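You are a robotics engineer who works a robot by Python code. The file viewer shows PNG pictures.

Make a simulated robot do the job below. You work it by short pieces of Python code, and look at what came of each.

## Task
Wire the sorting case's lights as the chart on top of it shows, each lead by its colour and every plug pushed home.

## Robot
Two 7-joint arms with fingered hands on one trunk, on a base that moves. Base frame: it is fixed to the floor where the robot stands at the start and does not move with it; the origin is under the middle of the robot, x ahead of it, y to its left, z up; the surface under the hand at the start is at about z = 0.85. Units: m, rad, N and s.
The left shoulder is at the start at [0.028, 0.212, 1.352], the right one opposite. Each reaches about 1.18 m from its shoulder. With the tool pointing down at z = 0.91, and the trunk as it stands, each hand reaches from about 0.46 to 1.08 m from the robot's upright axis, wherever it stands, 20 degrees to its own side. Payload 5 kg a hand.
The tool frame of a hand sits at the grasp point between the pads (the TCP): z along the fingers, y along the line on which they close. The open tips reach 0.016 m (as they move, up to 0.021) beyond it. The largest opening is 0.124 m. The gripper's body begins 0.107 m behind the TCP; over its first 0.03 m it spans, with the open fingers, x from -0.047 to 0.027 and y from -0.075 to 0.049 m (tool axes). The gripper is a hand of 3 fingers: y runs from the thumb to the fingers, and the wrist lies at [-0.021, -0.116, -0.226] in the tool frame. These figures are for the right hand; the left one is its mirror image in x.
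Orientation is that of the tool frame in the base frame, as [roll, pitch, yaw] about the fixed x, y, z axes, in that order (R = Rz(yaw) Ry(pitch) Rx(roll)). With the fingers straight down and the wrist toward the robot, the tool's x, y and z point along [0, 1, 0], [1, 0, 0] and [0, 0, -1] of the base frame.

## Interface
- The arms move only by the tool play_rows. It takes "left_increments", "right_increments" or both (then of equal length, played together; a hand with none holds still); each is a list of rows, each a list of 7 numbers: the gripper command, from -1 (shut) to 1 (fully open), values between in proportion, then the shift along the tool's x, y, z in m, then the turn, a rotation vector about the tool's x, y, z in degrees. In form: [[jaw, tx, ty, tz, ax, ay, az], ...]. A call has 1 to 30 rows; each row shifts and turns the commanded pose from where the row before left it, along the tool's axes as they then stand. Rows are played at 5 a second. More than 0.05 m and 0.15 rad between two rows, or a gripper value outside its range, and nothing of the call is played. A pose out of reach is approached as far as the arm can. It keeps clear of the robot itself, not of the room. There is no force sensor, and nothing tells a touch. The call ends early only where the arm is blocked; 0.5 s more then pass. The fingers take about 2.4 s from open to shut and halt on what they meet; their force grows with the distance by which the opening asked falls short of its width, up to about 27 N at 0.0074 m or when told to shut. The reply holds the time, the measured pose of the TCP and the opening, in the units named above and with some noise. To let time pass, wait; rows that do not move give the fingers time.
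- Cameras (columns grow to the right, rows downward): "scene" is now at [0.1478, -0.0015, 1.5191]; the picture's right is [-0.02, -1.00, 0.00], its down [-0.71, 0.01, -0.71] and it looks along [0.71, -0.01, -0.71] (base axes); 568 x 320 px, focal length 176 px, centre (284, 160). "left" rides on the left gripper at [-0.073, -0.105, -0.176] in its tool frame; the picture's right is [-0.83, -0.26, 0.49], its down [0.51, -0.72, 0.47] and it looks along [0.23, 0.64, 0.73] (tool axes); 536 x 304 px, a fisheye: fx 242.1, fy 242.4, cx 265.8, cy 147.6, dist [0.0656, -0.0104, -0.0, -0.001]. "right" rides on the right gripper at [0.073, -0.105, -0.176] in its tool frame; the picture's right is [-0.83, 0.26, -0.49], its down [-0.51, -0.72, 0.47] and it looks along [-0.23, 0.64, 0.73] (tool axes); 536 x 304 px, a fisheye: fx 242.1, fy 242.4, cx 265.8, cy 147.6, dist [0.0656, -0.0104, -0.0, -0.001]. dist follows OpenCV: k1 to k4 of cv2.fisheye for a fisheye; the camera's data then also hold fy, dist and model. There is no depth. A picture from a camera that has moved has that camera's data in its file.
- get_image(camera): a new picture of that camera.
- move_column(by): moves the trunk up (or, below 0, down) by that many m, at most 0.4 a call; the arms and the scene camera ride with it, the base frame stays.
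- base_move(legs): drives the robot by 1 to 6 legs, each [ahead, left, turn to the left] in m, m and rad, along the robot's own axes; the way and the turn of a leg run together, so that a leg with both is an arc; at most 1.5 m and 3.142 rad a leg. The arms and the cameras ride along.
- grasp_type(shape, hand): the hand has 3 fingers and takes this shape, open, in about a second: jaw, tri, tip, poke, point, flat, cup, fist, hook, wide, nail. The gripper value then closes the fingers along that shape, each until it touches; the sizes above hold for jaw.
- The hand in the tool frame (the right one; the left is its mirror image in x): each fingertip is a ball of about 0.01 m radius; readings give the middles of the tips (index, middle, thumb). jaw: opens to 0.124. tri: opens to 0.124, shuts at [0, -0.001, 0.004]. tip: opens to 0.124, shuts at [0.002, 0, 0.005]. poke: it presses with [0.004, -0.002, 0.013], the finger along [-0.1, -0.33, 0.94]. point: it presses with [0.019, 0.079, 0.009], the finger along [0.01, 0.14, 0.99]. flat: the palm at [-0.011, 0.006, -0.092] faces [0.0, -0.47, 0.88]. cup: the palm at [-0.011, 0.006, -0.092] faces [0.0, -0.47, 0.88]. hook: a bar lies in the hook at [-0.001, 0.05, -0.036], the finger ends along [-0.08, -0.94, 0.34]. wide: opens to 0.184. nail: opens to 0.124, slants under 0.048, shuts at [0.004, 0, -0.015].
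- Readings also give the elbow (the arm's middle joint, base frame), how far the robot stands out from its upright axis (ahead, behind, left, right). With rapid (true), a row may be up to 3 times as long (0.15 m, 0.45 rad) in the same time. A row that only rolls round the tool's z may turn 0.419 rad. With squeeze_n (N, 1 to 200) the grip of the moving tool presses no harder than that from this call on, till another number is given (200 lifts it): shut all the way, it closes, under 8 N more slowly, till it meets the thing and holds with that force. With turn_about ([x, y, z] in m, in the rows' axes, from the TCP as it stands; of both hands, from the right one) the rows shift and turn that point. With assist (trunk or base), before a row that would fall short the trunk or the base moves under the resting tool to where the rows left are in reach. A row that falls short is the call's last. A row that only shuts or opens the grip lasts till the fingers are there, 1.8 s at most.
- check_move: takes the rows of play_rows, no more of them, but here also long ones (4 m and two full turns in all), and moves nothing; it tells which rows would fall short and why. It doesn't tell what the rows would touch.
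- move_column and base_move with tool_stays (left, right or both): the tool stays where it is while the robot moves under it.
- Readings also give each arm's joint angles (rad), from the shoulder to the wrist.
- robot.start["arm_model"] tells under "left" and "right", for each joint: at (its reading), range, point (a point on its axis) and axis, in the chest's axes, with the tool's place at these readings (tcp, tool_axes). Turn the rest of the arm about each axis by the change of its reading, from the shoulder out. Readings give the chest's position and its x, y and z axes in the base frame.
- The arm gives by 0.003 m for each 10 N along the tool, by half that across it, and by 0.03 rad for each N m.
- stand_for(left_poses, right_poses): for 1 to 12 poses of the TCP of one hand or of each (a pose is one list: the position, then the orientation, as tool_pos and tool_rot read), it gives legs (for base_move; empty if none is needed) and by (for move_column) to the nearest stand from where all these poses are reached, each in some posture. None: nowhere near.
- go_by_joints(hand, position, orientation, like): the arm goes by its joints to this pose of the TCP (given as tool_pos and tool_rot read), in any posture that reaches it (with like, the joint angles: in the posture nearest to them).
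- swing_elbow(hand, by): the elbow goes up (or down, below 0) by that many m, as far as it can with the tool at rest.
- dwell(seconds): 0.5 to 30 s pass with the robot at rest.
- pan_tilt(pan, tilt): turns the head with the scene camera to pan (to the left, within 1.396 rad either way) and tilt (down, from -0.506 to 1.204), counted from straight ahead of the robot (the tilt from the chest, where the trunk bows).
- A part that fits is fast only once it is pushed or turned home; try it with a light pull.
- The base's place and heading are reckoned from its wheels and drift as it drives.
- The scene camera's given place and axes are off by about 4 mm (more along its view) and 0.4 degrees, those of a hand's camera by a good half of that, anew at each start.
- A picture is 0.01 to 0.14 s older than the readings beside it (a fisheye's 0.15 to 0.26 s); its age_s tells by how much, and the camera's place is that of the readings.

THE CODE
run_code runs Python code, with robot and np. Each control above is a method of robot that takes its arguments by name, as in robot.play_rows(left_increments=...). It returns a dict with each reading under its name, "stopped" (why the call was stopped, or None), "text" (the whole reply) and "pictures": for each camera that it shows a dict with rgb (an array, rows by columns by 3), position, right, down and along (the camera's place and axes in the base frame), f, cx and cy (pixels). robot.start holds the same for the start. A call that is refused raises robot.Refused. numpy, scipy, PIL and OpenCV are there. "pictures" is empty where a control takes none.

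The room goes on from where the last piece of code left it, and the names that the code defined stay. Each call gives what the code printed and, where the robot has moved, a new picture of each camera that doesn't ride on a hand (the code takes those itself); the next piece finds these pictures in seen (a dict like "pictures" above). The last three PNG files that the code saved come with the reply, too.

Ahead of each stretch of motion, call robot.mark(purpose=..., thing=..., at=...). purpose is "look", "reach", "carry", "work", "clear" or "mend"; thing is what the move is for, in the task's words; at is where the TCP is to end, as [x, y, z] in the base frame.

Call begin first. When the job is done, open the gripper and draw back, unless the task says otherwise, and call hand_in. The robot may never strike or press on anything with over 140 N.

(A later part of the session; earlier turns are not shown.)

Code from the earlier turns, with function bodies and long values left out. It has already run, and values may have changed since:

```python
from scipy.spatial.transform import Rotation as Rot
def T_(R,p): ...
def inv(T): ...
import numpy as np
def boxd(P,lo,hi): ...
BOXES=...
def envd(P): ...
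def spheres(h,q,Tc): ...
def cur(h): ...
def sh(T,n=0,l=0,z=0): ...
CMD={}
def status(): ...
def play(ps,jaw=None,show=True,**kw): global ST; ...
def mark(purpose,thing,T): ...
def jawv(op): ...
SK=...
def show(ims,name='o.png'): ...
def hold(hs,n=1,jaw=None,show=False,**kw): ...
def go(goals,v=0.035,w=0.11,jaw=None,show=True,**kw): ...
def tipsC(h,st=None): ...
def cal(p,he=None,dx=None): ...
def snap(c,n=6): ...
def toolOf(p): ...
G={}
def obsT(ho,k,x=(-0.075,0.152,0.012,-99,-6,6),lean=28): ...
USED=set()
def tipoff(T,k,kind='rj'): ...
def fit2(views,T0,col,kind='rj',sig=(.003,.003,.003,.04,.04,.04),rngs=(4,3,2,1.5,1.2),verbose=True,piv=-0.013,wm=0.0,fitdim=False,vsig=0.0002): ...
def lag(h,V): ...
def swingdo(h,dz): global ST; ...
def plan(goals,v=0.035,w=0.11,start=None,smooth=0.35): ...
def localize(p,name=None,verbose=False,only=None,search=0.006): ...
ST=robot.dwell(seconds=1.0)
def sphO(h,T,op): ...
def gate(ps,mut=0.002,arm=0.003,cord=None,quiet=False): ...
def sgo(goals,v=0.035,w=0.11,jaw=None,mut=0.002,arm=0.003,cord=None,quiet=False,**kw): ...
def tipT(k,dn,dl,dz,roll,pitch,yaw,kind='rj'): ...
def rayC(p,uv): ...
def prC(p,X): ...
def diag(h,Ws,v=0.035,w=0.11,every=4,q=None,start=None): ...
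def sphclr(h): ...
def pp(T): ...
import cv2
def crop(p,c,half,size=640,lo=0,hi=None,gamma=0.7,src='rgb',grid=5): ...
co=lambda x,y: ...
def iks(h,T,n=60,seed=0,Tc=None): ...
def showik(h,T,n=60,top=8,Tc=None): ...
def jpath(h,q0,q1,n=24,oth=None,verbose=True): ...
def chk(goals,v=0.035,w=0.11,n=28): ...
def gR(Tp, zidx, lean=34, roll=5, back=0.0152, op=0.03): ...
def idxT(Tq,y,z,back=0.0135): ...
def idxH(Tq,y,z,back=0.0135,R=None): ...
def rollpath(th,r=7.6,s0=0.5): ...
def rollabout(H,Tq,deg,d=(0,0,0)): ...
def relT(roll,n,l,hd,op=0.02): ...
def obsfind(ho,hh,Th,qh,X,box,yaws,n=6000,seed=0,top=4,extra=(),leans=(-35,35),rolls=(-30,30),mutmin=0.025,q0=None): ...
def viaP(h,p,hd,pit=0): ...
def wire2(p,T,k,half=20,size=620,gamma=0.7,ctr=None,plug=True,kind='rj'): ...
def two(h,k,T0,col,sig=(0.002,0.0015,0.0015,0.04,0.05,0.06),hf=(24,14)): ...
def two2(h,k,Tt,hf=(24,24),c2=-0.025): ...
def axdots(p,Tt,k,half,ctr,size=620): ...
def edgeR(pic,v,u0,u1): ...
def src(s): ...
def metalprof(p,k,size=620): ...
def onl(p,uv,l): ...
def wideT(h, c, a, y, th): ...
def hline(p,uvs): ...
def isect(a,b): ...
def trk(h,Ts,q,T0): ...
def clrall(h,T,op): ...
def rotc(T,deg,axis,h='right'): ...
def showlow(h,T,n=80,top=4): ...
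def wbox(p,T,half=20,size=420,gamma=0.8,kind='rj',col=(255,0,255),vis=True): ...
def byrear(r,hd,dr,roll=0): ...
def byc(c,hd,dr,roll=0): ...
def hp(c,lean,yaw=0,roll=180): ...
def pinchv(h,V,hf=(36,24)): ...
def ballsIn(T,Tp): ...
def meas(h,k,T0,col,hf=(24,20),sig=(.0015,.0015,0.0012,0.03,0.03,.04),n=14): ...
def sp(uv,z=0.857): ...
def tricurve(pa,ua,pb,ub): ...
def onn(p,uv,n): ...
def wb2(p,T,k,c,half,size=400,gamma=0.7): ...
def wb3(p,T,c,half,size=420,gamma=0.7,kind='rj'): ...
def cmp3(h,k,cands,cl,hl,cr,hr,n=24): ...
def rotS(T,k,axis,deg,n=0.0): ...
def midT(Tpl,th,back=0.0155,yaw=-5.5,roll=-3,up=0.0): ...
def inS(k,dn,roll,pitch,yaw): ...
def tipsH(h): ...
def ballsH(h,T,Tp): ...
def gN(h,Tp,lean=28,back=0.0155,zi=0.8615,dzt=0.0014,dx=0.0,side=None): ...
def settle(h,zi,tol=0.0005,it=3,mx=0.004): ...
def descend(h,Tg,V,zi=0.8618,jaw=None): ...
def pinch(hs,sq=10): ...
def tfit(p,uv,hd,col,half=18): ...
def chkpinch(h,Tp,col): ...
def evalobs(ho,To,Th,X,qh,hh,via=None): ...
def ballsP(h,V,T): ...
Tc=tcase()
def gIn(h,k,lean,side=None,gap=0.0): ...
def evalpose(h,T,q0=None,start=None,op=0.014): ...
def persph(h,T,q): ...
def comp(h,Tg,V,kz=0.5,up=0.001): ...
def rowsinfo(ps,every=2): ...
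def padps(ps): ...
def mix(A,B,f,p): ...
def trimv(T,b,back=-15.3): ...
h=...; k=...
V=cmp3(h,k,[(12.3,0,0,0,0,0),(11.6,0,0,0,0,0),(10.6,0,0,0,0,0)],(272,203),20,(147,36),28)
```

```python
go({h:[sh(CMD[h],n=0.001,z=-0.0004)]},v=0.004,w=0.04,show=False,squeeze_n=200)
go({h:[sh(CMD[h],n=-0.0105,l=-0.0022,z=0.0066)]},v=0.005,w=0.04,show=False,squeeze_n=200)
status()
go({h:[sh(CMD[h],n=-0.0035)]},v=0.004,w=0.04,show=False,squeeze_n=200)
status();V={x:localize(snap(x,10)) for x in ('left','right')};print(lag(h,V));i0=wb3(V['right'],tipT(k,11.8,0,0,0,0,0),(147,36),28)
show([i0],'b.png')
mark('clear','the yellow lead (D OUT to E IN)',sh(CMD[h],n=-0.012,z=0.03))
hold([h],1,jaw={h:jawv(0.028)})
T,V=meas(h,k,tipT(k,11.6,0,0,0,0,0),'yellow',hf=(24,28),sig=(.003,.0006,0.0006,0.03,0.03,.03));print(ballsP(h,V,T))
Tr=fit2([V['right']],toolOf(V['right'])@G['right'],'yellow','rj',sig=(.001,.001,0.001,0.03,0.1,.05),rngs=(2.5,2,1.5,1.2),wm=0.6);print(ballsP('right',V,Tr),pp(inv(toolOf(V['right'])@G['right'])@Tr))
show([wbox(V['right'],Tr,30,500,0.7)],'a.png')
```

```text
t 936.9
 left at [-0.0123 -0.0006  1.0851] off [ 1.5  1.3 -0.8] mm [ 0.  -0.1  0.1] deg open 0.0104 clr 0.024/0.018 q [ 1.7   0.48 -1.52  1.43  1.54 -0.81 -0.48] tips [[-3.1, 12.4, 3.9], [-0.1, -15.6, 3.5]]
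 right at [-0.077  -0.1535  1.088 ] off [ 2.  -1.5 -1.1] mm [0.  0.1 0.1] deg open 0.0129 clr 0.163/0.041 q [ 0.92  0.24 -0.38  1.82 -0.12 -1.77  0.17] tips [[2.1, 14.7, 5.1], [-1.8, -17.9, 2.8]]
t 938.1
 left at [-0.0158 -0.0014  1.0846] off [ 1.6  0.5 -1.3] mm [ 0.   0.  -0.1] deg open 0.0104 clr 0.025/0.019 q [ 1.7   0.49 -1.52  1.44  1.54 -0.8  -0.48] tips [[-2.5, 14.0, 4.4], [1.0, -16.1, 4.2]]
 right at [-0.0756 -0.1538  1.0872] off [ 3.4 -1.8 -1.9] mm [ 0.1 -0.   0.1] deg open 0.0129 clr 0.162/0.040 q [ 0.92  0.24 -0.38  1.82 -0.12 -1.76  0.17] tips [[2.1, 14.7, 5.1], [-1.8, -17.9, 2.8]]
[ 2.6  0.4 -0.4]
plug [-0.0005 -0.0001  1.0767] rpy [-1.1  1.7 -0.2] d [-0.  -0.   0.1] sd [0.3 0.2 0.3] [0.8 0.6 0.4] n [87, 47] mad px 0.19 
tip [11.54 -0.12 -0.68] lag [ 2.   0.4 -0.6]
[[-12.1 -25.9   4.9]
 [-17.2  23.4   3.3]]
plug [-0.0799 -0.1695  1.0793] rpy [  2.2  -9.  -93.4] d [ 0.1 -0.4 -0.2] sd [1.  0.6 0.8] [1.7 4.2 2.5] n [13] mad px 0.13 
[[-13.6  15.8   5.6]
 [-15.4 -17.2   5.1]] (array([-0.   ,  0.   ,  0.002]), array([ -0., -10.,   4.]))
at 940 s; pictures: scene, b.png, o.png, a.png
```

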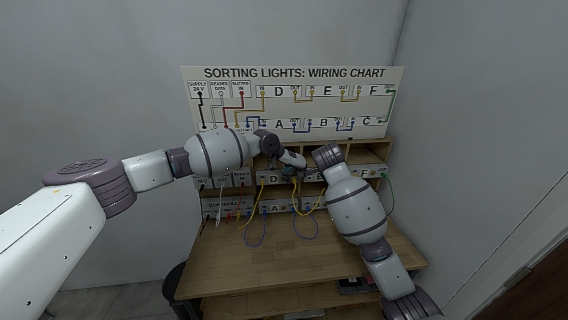

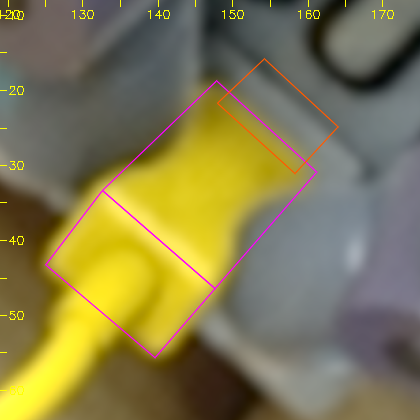

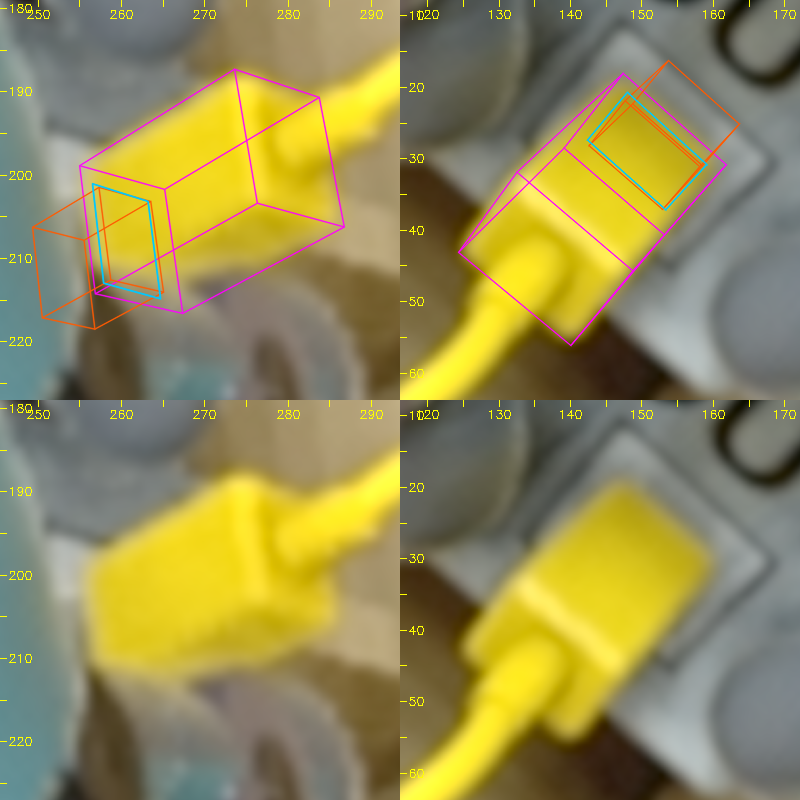

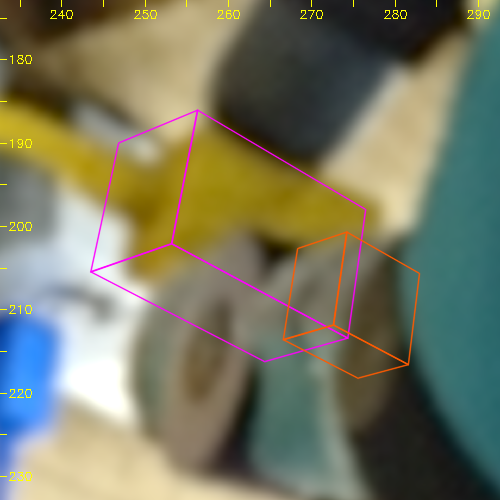

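```python
USED.add('Dout')
V={x:localize(snap(x,24)) for x in ('left','right')}
T0=toolOf(V['right'])@G['right']
def swv(T0,deg,back=0.0152,zp=0.005,dz=0):
    P=T_(np.eye(3),(-back,0,zp));return T0@P@T_(Rot.from_euler('y',-deg,degrees=True).as_matrix(),(0,0,0))@inv(P)@T_(np.eye(3),(0,0,dz))
c=prC(V['left'],T0[:3,3]-T0[:3,0]*0.01)[0];print(c)
show([np.vstack([wb3(V['right'],swv(T0,a),(262,200),22),wb3(V['left'],swv(T0,a),c,20)]) for a in (8,15,22)]+[np.vstack([crop(V['right'],(262,200),22,420,gamma=0.7)[0],crop(V['left'],c,20,420,gamma=0.7)[0]])])
```

```text
[290.60272825  59.81308608]
at 940 s; pictures: o.png
```

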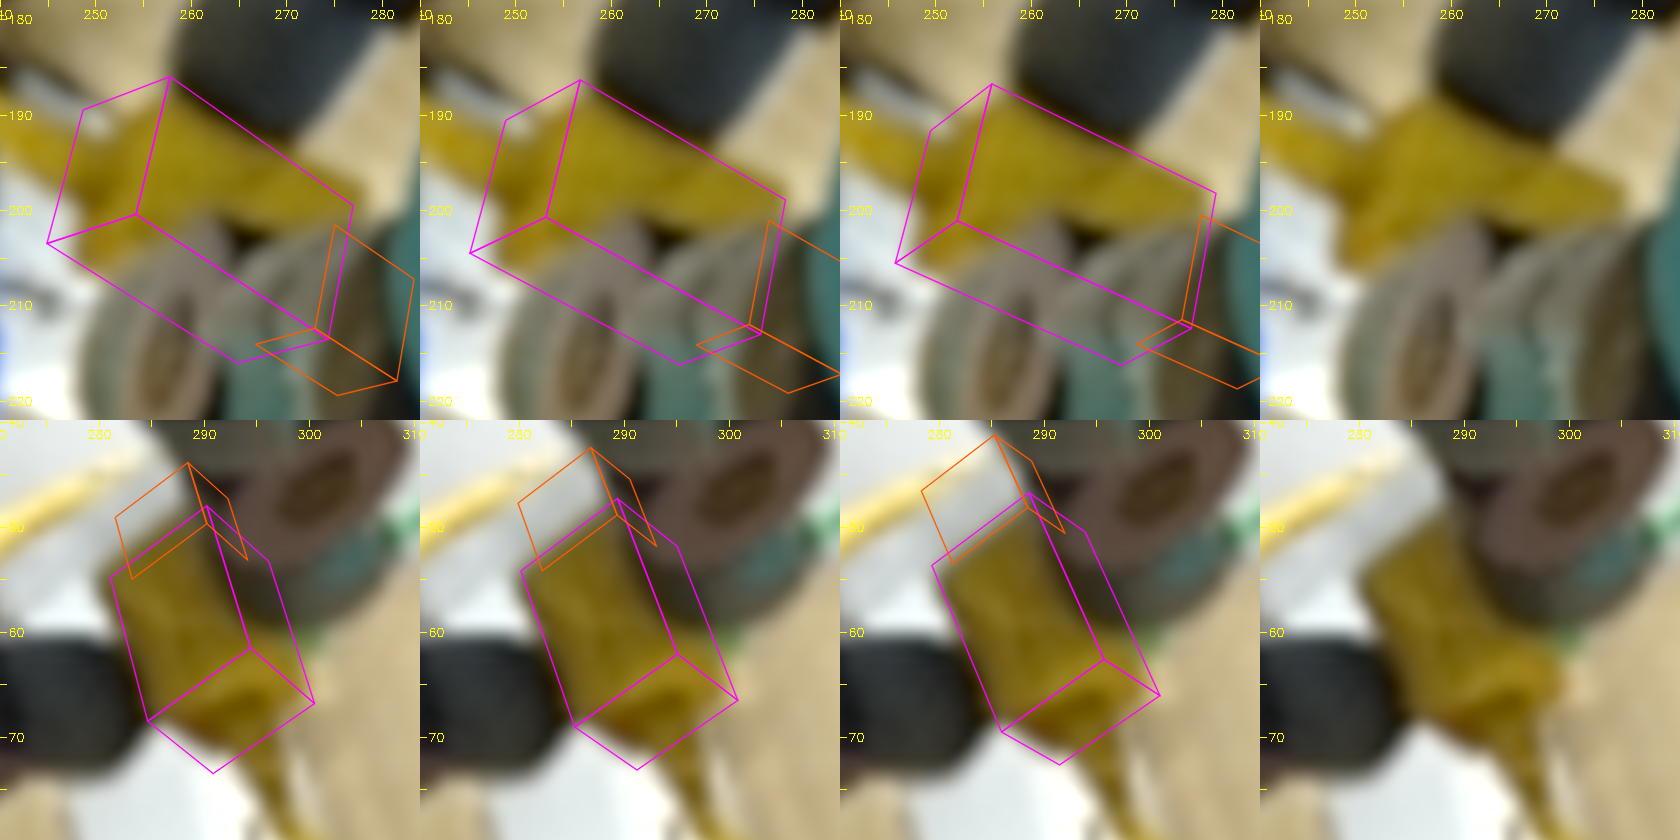

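```python
Tr=fit2([V['right'],V['left']],swv(T0,21),'yellow','rj',sig=(.0012,.0012,0.0012,0.03,0.12,.04),rngs=(2.5,2,1.5,1.2),wm=0.6);print(ballsP('right',V,Tr),pp(inv(T0)@Tr))
Gsw=inv(toolOf(V['right']))@swv(T0,21)
for res in (0,4,7,10,13):
  for dn in (2,12):
    T_in=tipT('Ein',dn,0,0,0,-res,0)@inv(Gsw);q,s=evalpose('right',T_in);_,P,r_=spheres('right',q,Tc);d=(envd(P)-r_)[:10];j=d.argmin()
    Po,ro=sphO('right',T_in,0.012);dh=boxd(Po,*BOXES['up'])-ro
    print(res,dn,pp(T_in)[1],s,'sph',j,P[j].round(3),'fingers-up',np.sort(dh)[:5].round(3))
ps_=cal(snap('scene',10))
show([wbox(V['right'],Tr,26,420,0.7),wbox(V['left'],Tr,20,420,0.7),crop(V['left'],(80,130),110,420,gamma=0.7)[0]],'a.png')
```

```text
plug [-0.0803 -0.1711  1.0822] rpy [  1.7 -17.4 -94.9] d [ 0.4 -0.3 -0.5] sd [0.7 0.5 0.8] [1.6 1.9 1.3] n [15, 29] mad px 0.08 
[[-15.4  15.6   5.6]
 [-16.6 -17.4   4.8]] (array([0.002, 0.   , 0.005]), array([ -1., -18.,   2.]))
0 2 [178.   2. 176.] e 0.000 lim 0.17 arm -0.007 hand 0.006 cord y2 0.095 sph 7 [-0.004 -0.231  1.285] fingers-up [0.006 0.011 0.012 0.012 0.013]
0 12 [178.   2. 176.] e 0.000 lim 0.18 arm -0.016 hand 0.001 cord y2 0.095 sph 7 [ 0.005 -0.231  1.285] fingers-up [0.001 0.002 0.002 0.003 0.003]
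4 2 [177.   6. 176.] e 0.000 lim 0.22 arm 0.008 hand 0.007 cord y2 0.094 sph 7 [-0.019 -0.231  1.284] fingers-up [0.007 0.013 0.013 0.014 0.015]
4 12 [177.   6. 176.] e 0.000 lim 0.23 arm -0.001 hand 0.003 cord y2 0.094 sph 7 [-0.01  -0.231  1.284] fingers-up [0.003 0.003 0.003 0.004 0.005]
7 2 [177.   9. 176.] e 0.000 lim 0.26 arm 0.019 hand 0.008 cord y2 0.093 sph 7 [-0.03  -0.231  1.282] fingers-up [0.008 0.013 0.014 0.015 0.016]
7 12 [177.   9. 176.] e 0.000 lim 0.27 arm 0.010 hand 0.003 cord y2 0.093 sph 7 [-0.021 -0.231  1.282] fingers-up [0.003 0.003 0.004 0.005 0.006]
10 2 [177.  12. 176.] e 0.000 lim 0.30 arm 0.030 hand 0.010 cord y2 0.092 sph 7 [-0.041 -0.231  1.28 ] fingers-up [0.01  0.013 0.015 0.015 0.017]
10 12 [177.  12. 176.] e 0.000 lim 0.31 arm 0.021 hand 0.003 cord y2 0.092 sph 7 [-0.032 -0.231  1.28 ] fingers-up [0.003 0.003 0.005 0.005 0.007]
13 2 [177.  15. 176.] e 0.000 lim 0.35 arm 0.041 hand 0.011 cord y2 0.092 sph 7 [-0.052 -0.231  1.277] fingers-up [0.011 0.013 0.015 0.016 0.017]
13 12 [177.  15. 176.] e 0.000 lim 0.35 arm 0.032 hand 0.003 cord y2 0.091 sph 7 [-0.043 -0.232  1.277] fingers-up [0.003 0.004 0.005 0.006 0.007]
at 940 s; pictures: a.png
```

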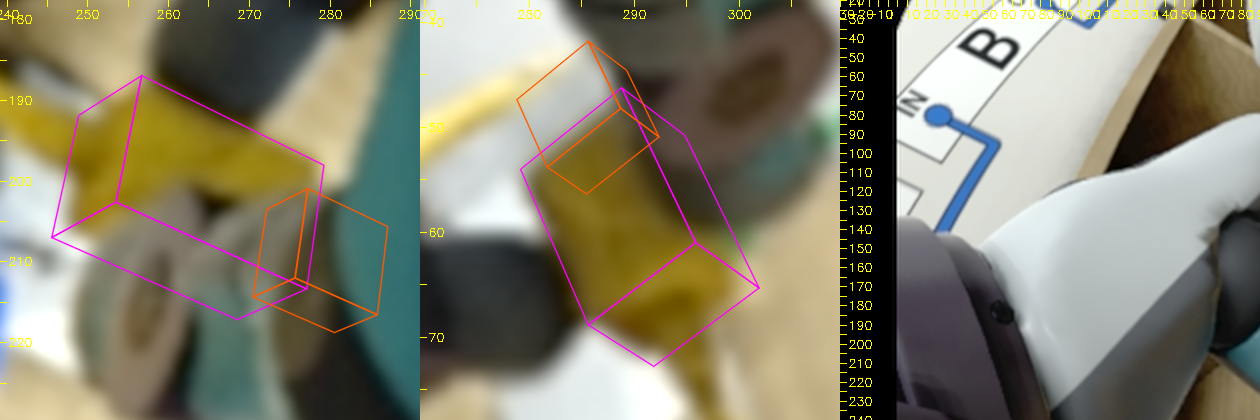

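```python
G['right']=inv(toolOf(V['right']))@Tr
OL=obsT('left','Ein')
u0=sh(CMD['left'],n=-0.012,z=0.026,l=0.002)
WL=[u0,mix(u0,OL,0.35,(-0.06,0.07,1.12)),mix(u0,OL,0.75,(-0.075,0.09,1.11)),OL]
TE=tipT('Ein',-11,0,0,0,-6,0)@inv(G['right'])
c0=CMD['right']
WR=[mix(c0,TE,0.3,(-0.105,-0.14,1.092)),mix(c0,TE,0.7,(-0.095,-0.10,1.09)),mix(c0,TE,0.95,(-0.06,-0.078,1.085)),TE]
pR=plan({'right':WR},0.022,0.115)['right'];pL=plan({'left':WL},0.014,0.085)['left'];print(len(pR),len(pL))
ps=padps({'right':pR,'left':[pL[0]]+pL});rowsinfo(ps,3)
qh=diag('right',WR,every=4);q_=diag('left',WL,every=4)
print(evalobs('left',OL,tipT('Ein',-3,0,0,0,-5,0)@inv(G['right']),np.array([-0.004,*SK['Ein']]),qh,'right',via=WL[:-1]))
```

```text
21 29
0 [ 0.    -0.002  1.077] [-0.081 -0.17   1.084] chord 0.153 mut 0.051 [10, 10] cord [np.float64(0.094), np.float64(0.05)] arm [0.028, 0.164]
3 [-0.002 -0.002  1.081] [-0.085 -0.167  1.084] chord 0.153 mut 0.055 [15, 13] cord [np.float64(0.096), np.float64(0.054)] arm [0.029, 0.175]
6 [-0.012  0.001  1.102] [-0.096 -0.158  1.086] chord 0.154 mut 0.056 [15, 13] cord [np.float64(0.104), np.float64(0.06)] arm [0.041, 0.172]
9 [-0.025  0.034  1.107] [-0.092 -0.14   1.085] chord 0.161 mut 0.061 [15, 15] cord [np.float64(0.088), np.float64(0.07)] arm [0.083, 0.158]
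12 [-0.039  0.067  1.111] [-0.083 -0.117  1.083] chord 0.167 mut 0.068 [15, 15] cord [np.float64(0.071), np.float64(0.082)] arm [0.124, 0.149]
15 [-0.05   0.086  1.11 ] [-0.062 -0.094  1.08 ] chord 0.161 mut 0.063 [15, 15] cord [np.float64(0.065), np.float64(0.086)] arm [0.152, 0.121]
18 [-0.058  0.097  1.107] [-0.033 -0.078  1.076] chord 0.157 mut 0.060 [15, 15] cord [np.float64(0.064), np.float64(0.092)] arm [0.165, 0.059]
21 [-0.067  0.106  1.103] [-0.023 -0.076  1.076] chord 0.164 mut 0.069 [15, 15] cord [np.float64(0.056), np.float64(0.091)] arm [0.172, 0.044]
24 [-0.074  0.1    1.092] [-0.023 -0.076  1.076] chord 0.155 mut 0.049 [10, 5] cord [np.float64(0.055), np.float64(0.091)] arm [0.17, 0.044]
27 [-0.078  0.095  1.084] [-0.023 -0.076  1.076] chord 0.15 mut 0.031 [10, 5] cord [np.float64(0.056), np.float64(0.091)] arm [0.165, 0.044]
29 [-0.079  0.094  1.083] [-0.023 -0.076  1.076] chord 0.149 mut 0.028 [10, 5] cord [np.float64(0.057), np.float64(0.091)] arm [0.164, 0.044]
0 [-0.08 -0.15  1.09] [ 0.92  0.24 -0.38  1.82 -0.12 -1.77  0.17] j6 0.24 arm 0.164 elb [-0.52 -0.21  1.01]
4 [-0.09 -0.15  1.09] [ 0.89  0.28 -0.35  1.88  0.04 -1.73  0.05] j6 0.28 arm 0.180 elb [-0.53 -0.22  1.01]
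8 [-0.1  -0.13  1.09] [ 0.86  0.34 -0.28  1.92  0.39 -1.65 -0.22] j6 0.35 arm 0.163 elb [-0.55 -0.25  1.01]
12 [-0.1  -0.11  1.09] [ 0.9   0.36 -0.25  1.82  0.72 -1.62 -0.52] j6 0.39 arm 0.150 elb [-0.54 -0.26  1.02]
16 [-0.08 -0.09  1.09] [ 1.    0.34 -0.27  1.62  1.01 -1.66 -0.86] j6 0.35 arm 0.120 elb [-0.5  -0.26  1.05]
20 [-0.04 -0.08  1.08] [ 1.12  0.3  -0.31  1.36  1.15 -1.72 -1.13] j6 0.29 arm 0.048 elb [-0.46 -0.24  1.09]
21 [-0.04 -0.08  1.08] [ 1.13  0.3  -0.31  1.35  1.16 -1.72 -1.15] j6 0.29 arm 0.044 elb [-0.46 -0.24  1.09]
0 [-0.02 -0.    1.09] [ 1.7   0.49 -1.52  1.44  1.53 -0.8  -0.47] j2 0.89 arm 0.028 elb [-0.32  0.49  1.31]
4 [-0.03  0.01  1.11] [ 1.76  0.54 -1.55  1.56  1.41 -0.81 -0.24] j2 0.94 arm 0.058 elb [-0.32  0.52  1.33]
8 [-0.06  0.06  1.12] [ 1.8   0.62 -1.61  1.77  1.   -0.98  0.43] j4 0.74 arm 0.128 elb [-0.34  0.55  1.35]
12 [-0.07  0.08  1.11] [ 1.8   0.56 -1.63  1.83  0.79 -1.3   0.87] j4 0.69 arm 0.163 elb [-0.33  0.53  1.35]
16 [-0.08  0.09  1.1 ] [ 1.79  0.45 -1.64  1.77  0.74 -1.63  1.2 ] j6 0.38 arm 0.172 elb [-0.31  0.47  1.34]
20 [-0.08  0.08  1.09] [ 1.76  0.34 -1.64  1.66  0.75 -1.83  1.4 ] j6 0.18 arm 0.164 elb [-0.3   0.42  1.33]
21 [-0.08  0.08  1.09] [ 1.76  0.34 -1.64  1.65  0.76 -1.83  1.41] j6 0.17 arm 0.164 elb [-0.3   0.42  1.33]
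('lim 0.18 e 0.000 mut 0.027 env 0.036 cord 0.056 | free 37 los 0.0103 D 0.219', array([-0.78,  0.01,  0.63]), array([381.,  37.]))
at 940 s; pictures: none, as the robot has not moved
```

```python
if gate(ps,mut=0.018,cord=0.015):
    mark('carry','the yellow lead (D OUT to E IN)',TE)
    play(ps,show=False,squeeze_n=16);status()
    h='right';k='Ein'
    T,V=meas(h,k,cur(h)@G[h],'yellow',hf=(30,26),sig=(.003,.002,0.002,0.05,0.12,.06));print(ballsP(h,V,T))
    show([cv2.resize(V[x]['rgb'].astype(np.uint8),None,fx=1.5,fy=1.5) for x in ('left','right')],'a.png')
```

```text
rows 30 {'right': [0.044, 0.038, 0.237, 0.0], 'left': [0.028, 0.021, 0.171, 0.0]} mut 0.029 cord {'right': 0.05, 'left': 0.055} OK
t 946.0
 left at [-0.0764  0.077   1.0881] off [ 2.6  1.  -1. ] mm [ 0.  -0.   0.1] deg open 0.0297 clr 0.162/0.042 q [ 1.76  0.34 -1.64  1.65  0.76 -1.83  1.4 ] tips [[-1.6, 24.3, 4.3], [0.3, -25.2, 3.7]]
 right at [-0.0356 -0.0775  1.0821] off [ 3.5 -2.1 -2.2] mm [ 0.1 -0.   0.4] deg open 0.0111 clr 0.043/0.035 q [ 1.13  0.3  -0.32  1.34  1.16 -1.71 -1.15] tips [[2.1, 14.7, 5.1], [-0.5, -17.4, 2.6]]
plug [-0.0206 -0.0781  1.0741] rpy [ -0.1 -11.1   1.1] d [-1.1 -0.3 -0.6] sd [0.8 0.2 1. ] [1.1 1.1 0.5] n [0, 61] mad px 0.08 
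tip [-8.86 -1.88 -0.67] lag [ 2.5 -2.2 -2. ]
[[-14.3  15.8   6.5]
 [-15.9 -16.4   7.9]]
at 946 s; pictures: scene, o.png, a.png
```

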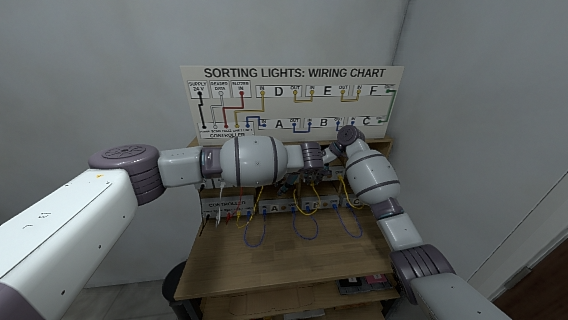

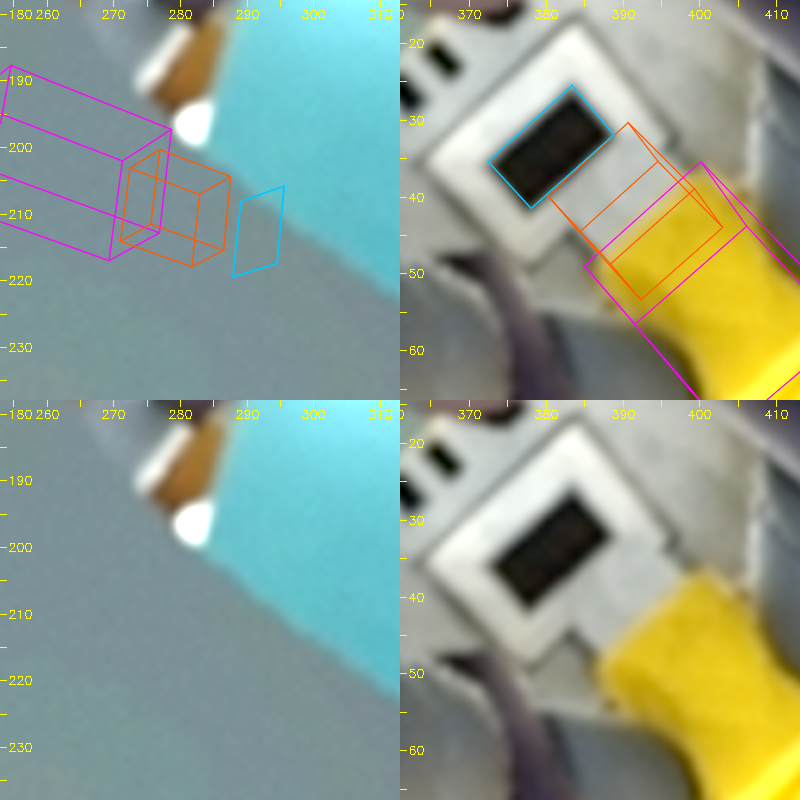

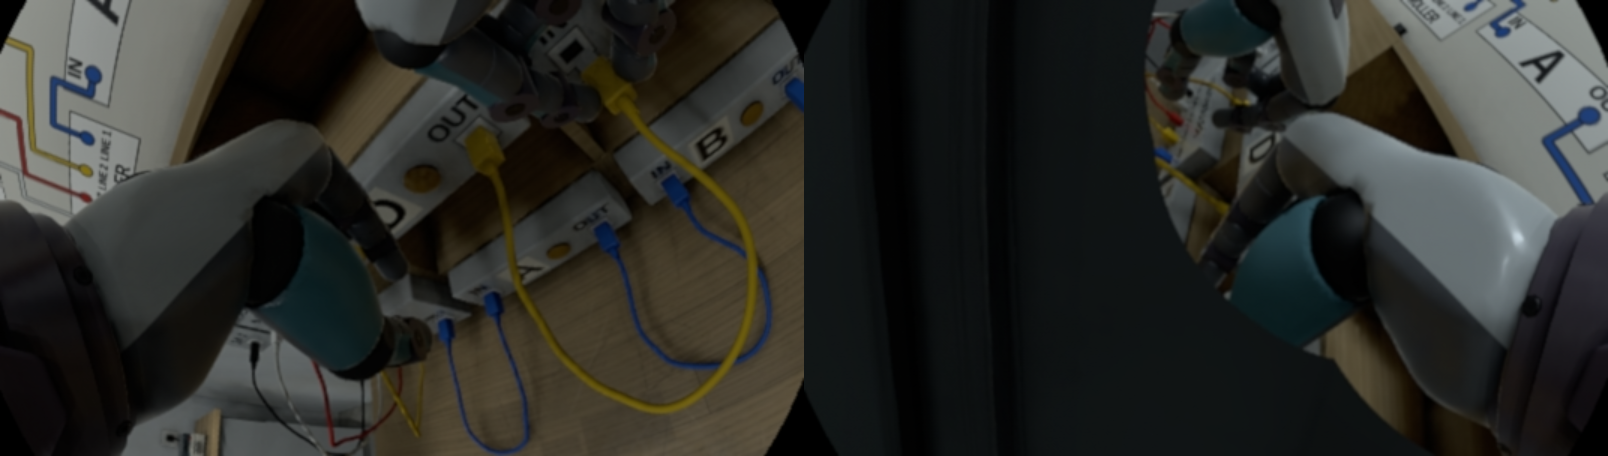

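```python
mark('carry','the yellow lead (D OUT to E IN)',CMD['right'])
swingdo('right',0.07)
status();print(sphclr('right'))
T,V=meas(h,k,T,'yellow',hf=(30,26),sig=(.002,.002,0.002,0.04,0.08,.05));print(ballsP(h,V,T))
show([cv2.resize(V[x]['rgb'].astype(np.uint8),None,fx=1.5,fy=1.5) for x in ('left','right')],'a.png')
```

```text
swing None [-0.47  -0.331  1.164]
t 947.5
 left at [-0.0764  0.0774  1.0877] off [ 2.6  1.4 -1.4] mm [ 0.  -0.   0.1] deg open 0.0297 clr 0.162/0.041 q [ 1.76  0.34 -1.64  1.65  0.76 -1.83  1.4 ] tips [[-1.6, 24.3, 4.3], [0.3, -25.2, 3.7]]
 right at [-0.0358 -0.0771  1.0823] off [ 3.4 -1.6 -2. ] mm [ 0.1  0.1 -0.1] deg open 0.0108 clr 0.039/0.035 q [ 1.29  0.54 -0.75  1.34  1.51 -1.43 -1.09] tips [[2.1, 14.7, 5.1], [-0.5, -17.4, 2.6]]
[258. 183.  75. 127. 140. 151. 128.  39.  78.  51.]
plug [-0.0219 -0.0776  1.0758] rpy [-0.9 -7.7  2.3] d [-0.9  0.3  2.7] sd [0.3 0.2 0.4] [0.8 0.7 0.3] n [23, 71] mad px 0.15 
tip [-10.01  -1.12   0.34] lag [ 2.  -1.3 -2. ]
[[-14.   16.5   4.1]
 [-16.  -15.7   5. ]]
at 947 s; pictures: scene, o.png, a.png
```

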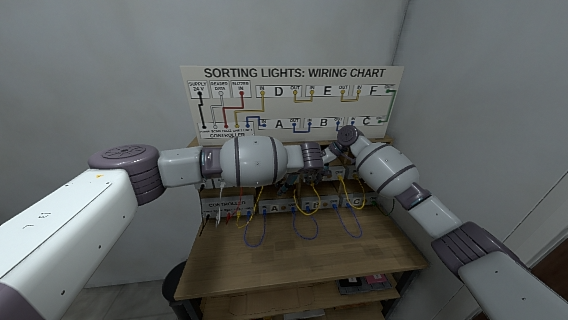

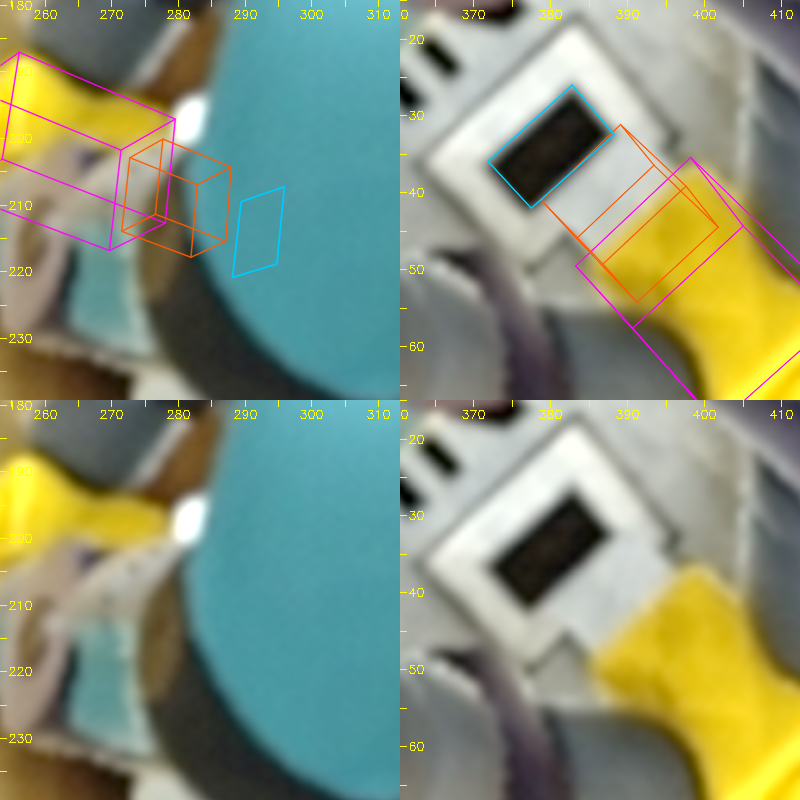

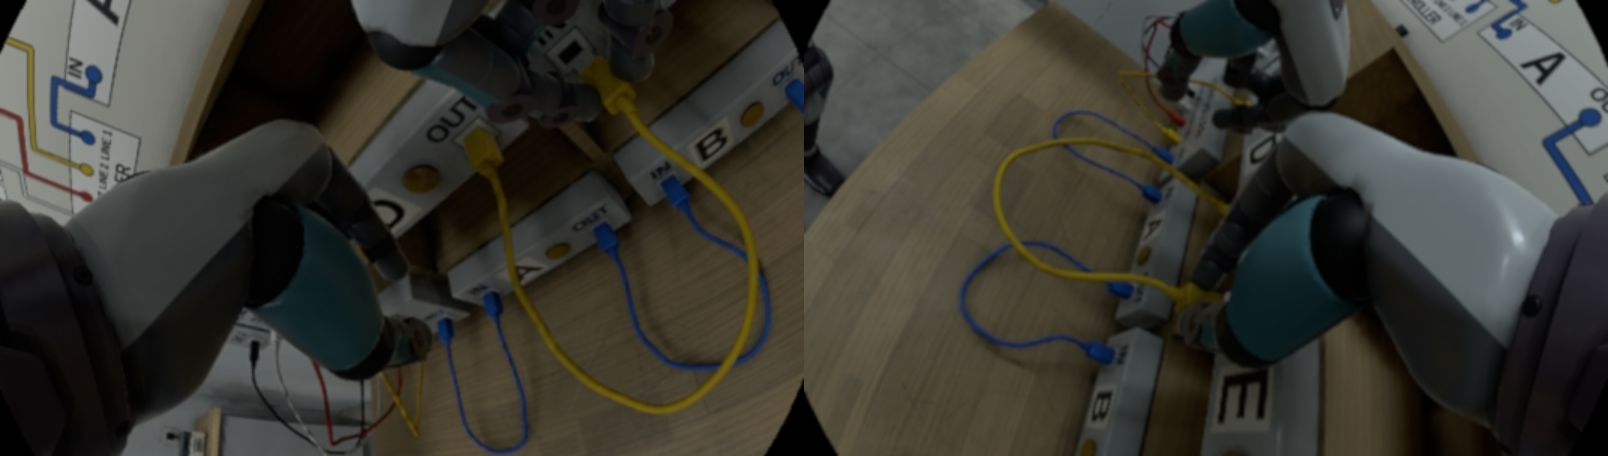

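```python
G[h]=inv(toolOf(V[h]))@T
new=tipT(k,-3,0,0,0,-4.2,0.3)@inv(T)@CMD[h];mark('carry','the yellow lead (D OUT to E IN)',new)
print(evalpose(h,sh(new,n=0.009))[1])
sgo({h:[new]},v=0.004,w=0.03)
status()
T,V=meas(h,k,toolOf(localize(snap(h,4)))@G[h],'yellow',hf=(26,26),sig=(.0015,.0015,0.0015,0.03,0.05,.04));print(ballsP(h,V,T))
e=tipoff(T,k,'rj');r_=Rot.from_matrix(T[:3,:3]).as_euler('xyz',degrees=True)
show([np.vstack([wb3(V['left'],tipT(k,*c_),(394,47),28),wb3(V['right'],tipT(k,*c_),(263,200),20)]) for c_ in [(*e,*r_),(e[0]-1,e[1],e[2]+0.8,*r_),(e[0]+1,e[1],e[2]-0.8,*r_)]]+[np.vstack([crop(V['left'],(394,47),28,420,gamma=0.7)[0],crop(V['right'],(263,200),20,420,gamma=0.7)[0]])],'a.png')
```

```text
e 0.000 lim 0.55 arm 0.017 hand 0.007 cord y2 0.096
rows 5 {'right': [0.026, 0.03, 0.554, 0.0]} mut 0.050 cord {'right': 0.091} OK
t 948.7
 left at [-0.077   0.0766  1.0889] off [ 2.   0.7 -0.2] mm [ 0.  -0.   0.1] deg open 0.0297 clr 0.162/0.041 q [ 1.76  0.34 -1.64  1.65  0.76 -1.83  1.4 ] tips [[-1.6, 24.3, 4.3], [0.3, -25.2, 3.7]]
 right at [-0.0292 -0.0751  1.083 ] off [ 2.4 -1.7 -2.8] mm [ 0.3 -0.2  0. ] deg open 0.0107 clr 0.024/0.028 q [ 1.31  0.51 -0.76  1.27  1.52 -1.46 -1.05] tips [[2.1, 14.7, 5.1], [-0.5, -17.4, 2.6]]
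plug [-0.0153 -0.0762  1.0755] rpy [-0.4 -2.9 -1. ] d [ 0.1  0.  -0.3] sd [0.3 0.2 0.5] [1.2 1.2 0.4] n [24, 27] mad px 0.16 
tip [-3.29 -0.42 -0.98] lag [ 1.3 -1.1 -2.3]
[[-14.6  16.4   4.4]
 [-15.9 -15.8   5.1]]
at 949 s; pictures: scene, o.png, a.png
```

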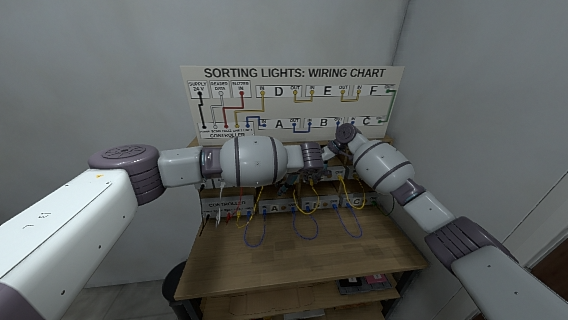

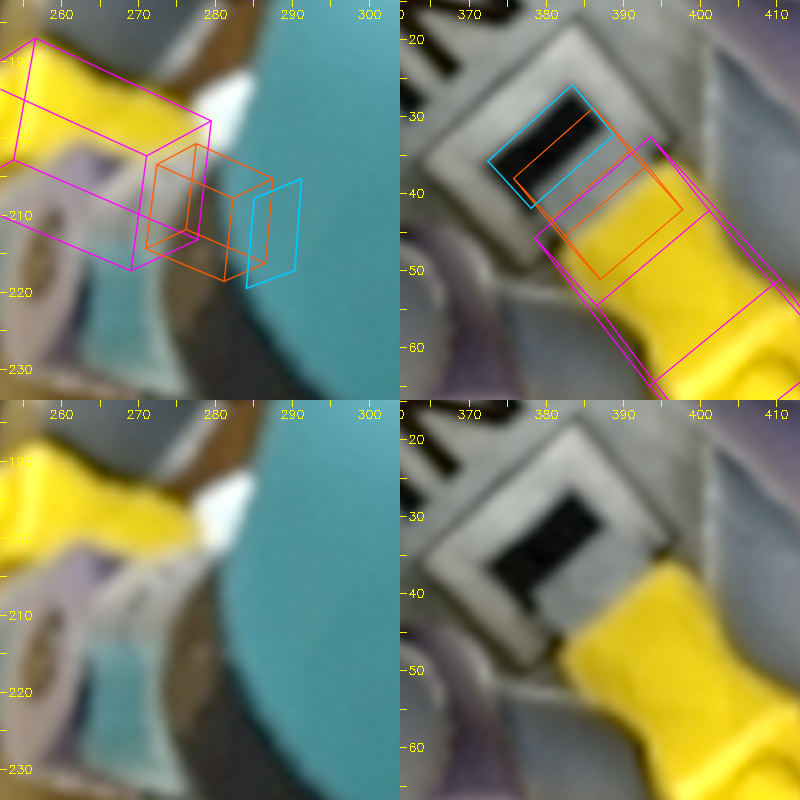

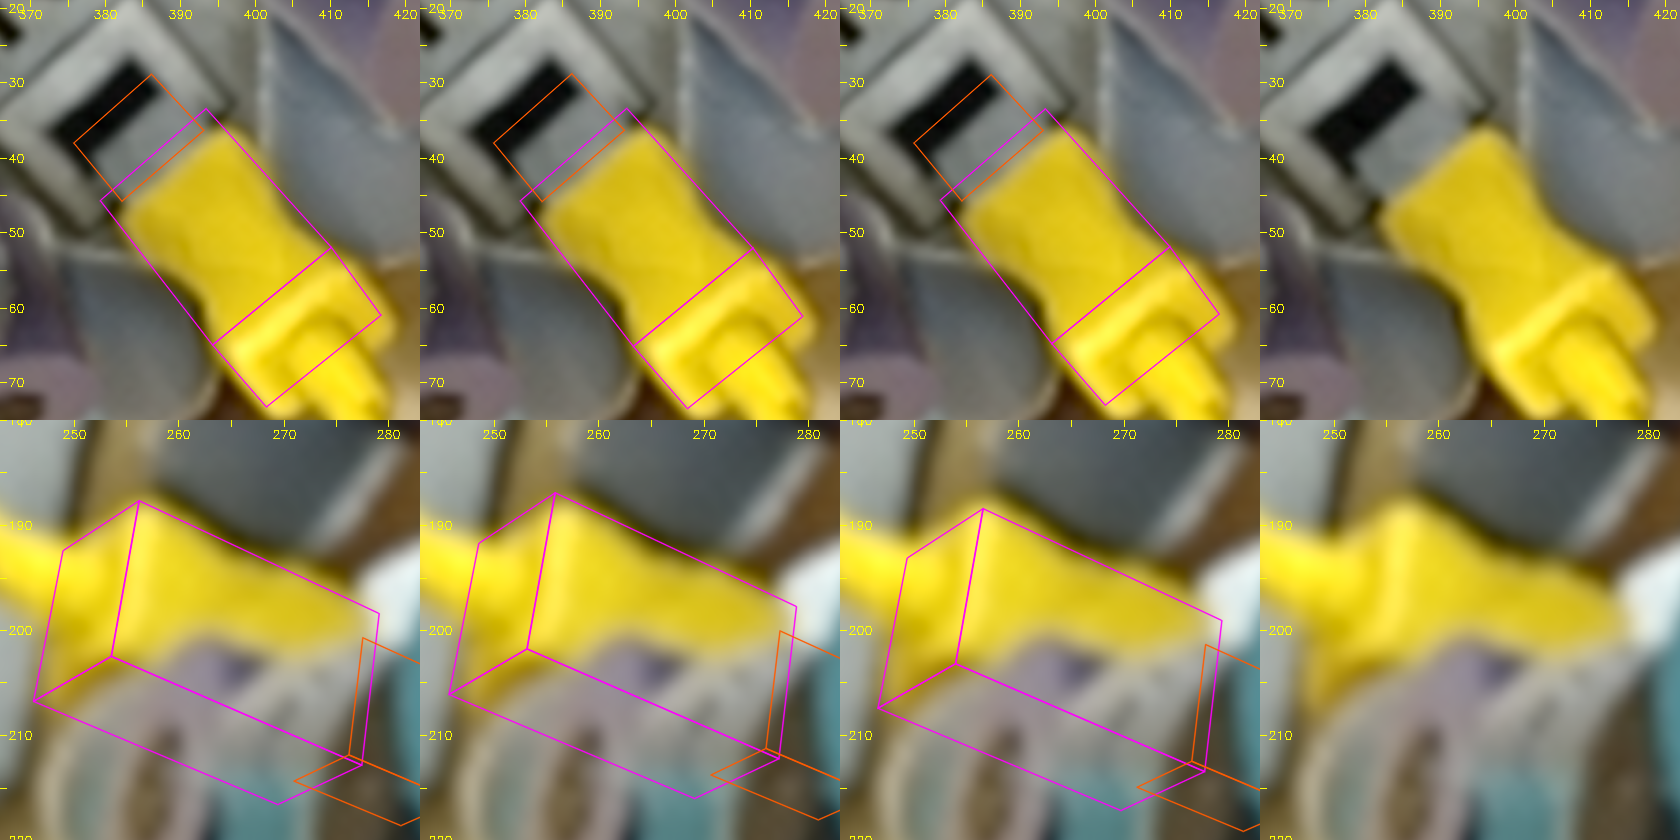

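```python
V={x:localize(snap(x,24)) for x in ('left','right')};print(lag('right',V),lag('left',V))
T1=fit2([V['left']],tipT(k,-4.8,-0.4,-2.8,-0.4,-3.5,-0.5),'yellow','rj',sig=(.001,.001,0.001,0.03,0.05,.04),rngs=(2.5,2,1.5,1.2),wm=0.6);print('left only',tipoff(T1,k,'rj'))
T2=fit2([V['right'],V['left']],T1,'yellow','rj',sig=(.003,.001,0.003,0.03,0.05,.04),rngs=(2.5,2,1.5,1.2),wm=0.6);print('both',tipoff(T2,k,'rj'),ballsP(h,V,T2))
e=tipoff(T2,k,'rj');r_=Rot.from_matrix(T2[:3,:3]).as_euler('xyz',degrees=True)
show([np.vstack([wb3(V['left'],tipT(k,*c_),(394,47),28),wb3(V['right'],tipT(k,*c_),(263,200),20)]) for c_ in [(*e,*r_),(e[0]-1.5,e[1],e[2]+1.2,*r_),(e[0]+1.5,e[1],e[2]-1.2,*r_)]]+[np.vstack([wb3(V['right'],tipT('Bin',11.8,0,0,0,0,0),prC(V['right'],np.array([-0.01,*SK['Bin']]))[0],20),wb3(V['right'],tipT('Bout',11.8,0,0,0,0,0),prC(V['right'],np.array([-0.01,*SK['Bout']]))[0],20)])],'a.png')
print('kinematic tips',tipsC('right').round(4));t=np.array(ST['right_fingertips'])[[0,2]];To=toolOf(V['right']);Pv=t@To[:3,:3].T+To[:3,3];print('visual tips',Pv.round(4))
im,M=crop(V['left'],(400,45),45,800,gamma=0.7);im=im.copy();o=rayC(V['left'],np.array([400.,45.]))[0]
for P_ in Pv:
    u=prC(V['left'],P_)[0]*M[0,0]+M[:,2];cv2.circle(im,tuple(u.astype(int)),int(0.01/np.linalg.norm(P_-o)*250*M[0,0]),(255,0,255),1)
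show([im],'b.png')
```

```text
[ 1.3 -1.1 -2.3] [ 1.7  1.9 -1. ]
plug [-0.0169 -0.0764  1.0738] rpy [-0.7 -3.6 -1.4] d [-0.1  0.1  0.2] sd [0.6 0.2 0.6] [0.8 0.7 0.4] n [65] mad px 0.10 
left only [-4.91 -0.64 -2.55]
plug [-0.0184 -0.0761  1.0752] rpy [-0.4 -3.  -1. ] d [-1.4  0.1  1.6] sd [0.5 0.2 0.4] [0.8 0.6 0.4] n [19, 63] mad px 0.11 
both [-6.41 -0.27 -1.29] [[-11.4  16.3   4.6]
 [-12.8 -15.9   5.3]]
code286:4: RuntimeWarning: invalid value encountered in divide
  im=(255*np.clip((im-lo)/(hi-lo),0,1)**gamma).astype(np.uint8).copy()
code286:4: RuntimeWarning: invalid value encountered in cast
  im=(255*np.clip((im-lo)/(hi-lo),0,1)**gamma).astype(np.uint8).copy()
kinematic tips [[-0.0286 -0.0601  1.0786]
 [-0.0307 -0.0923  1.0794]]
visual tips [[-0.0297 -0.0595  1.079 ]
 [-0.0317 -0.0917  1.0799]]
at 949 s; pictures: a.png, b.png
```

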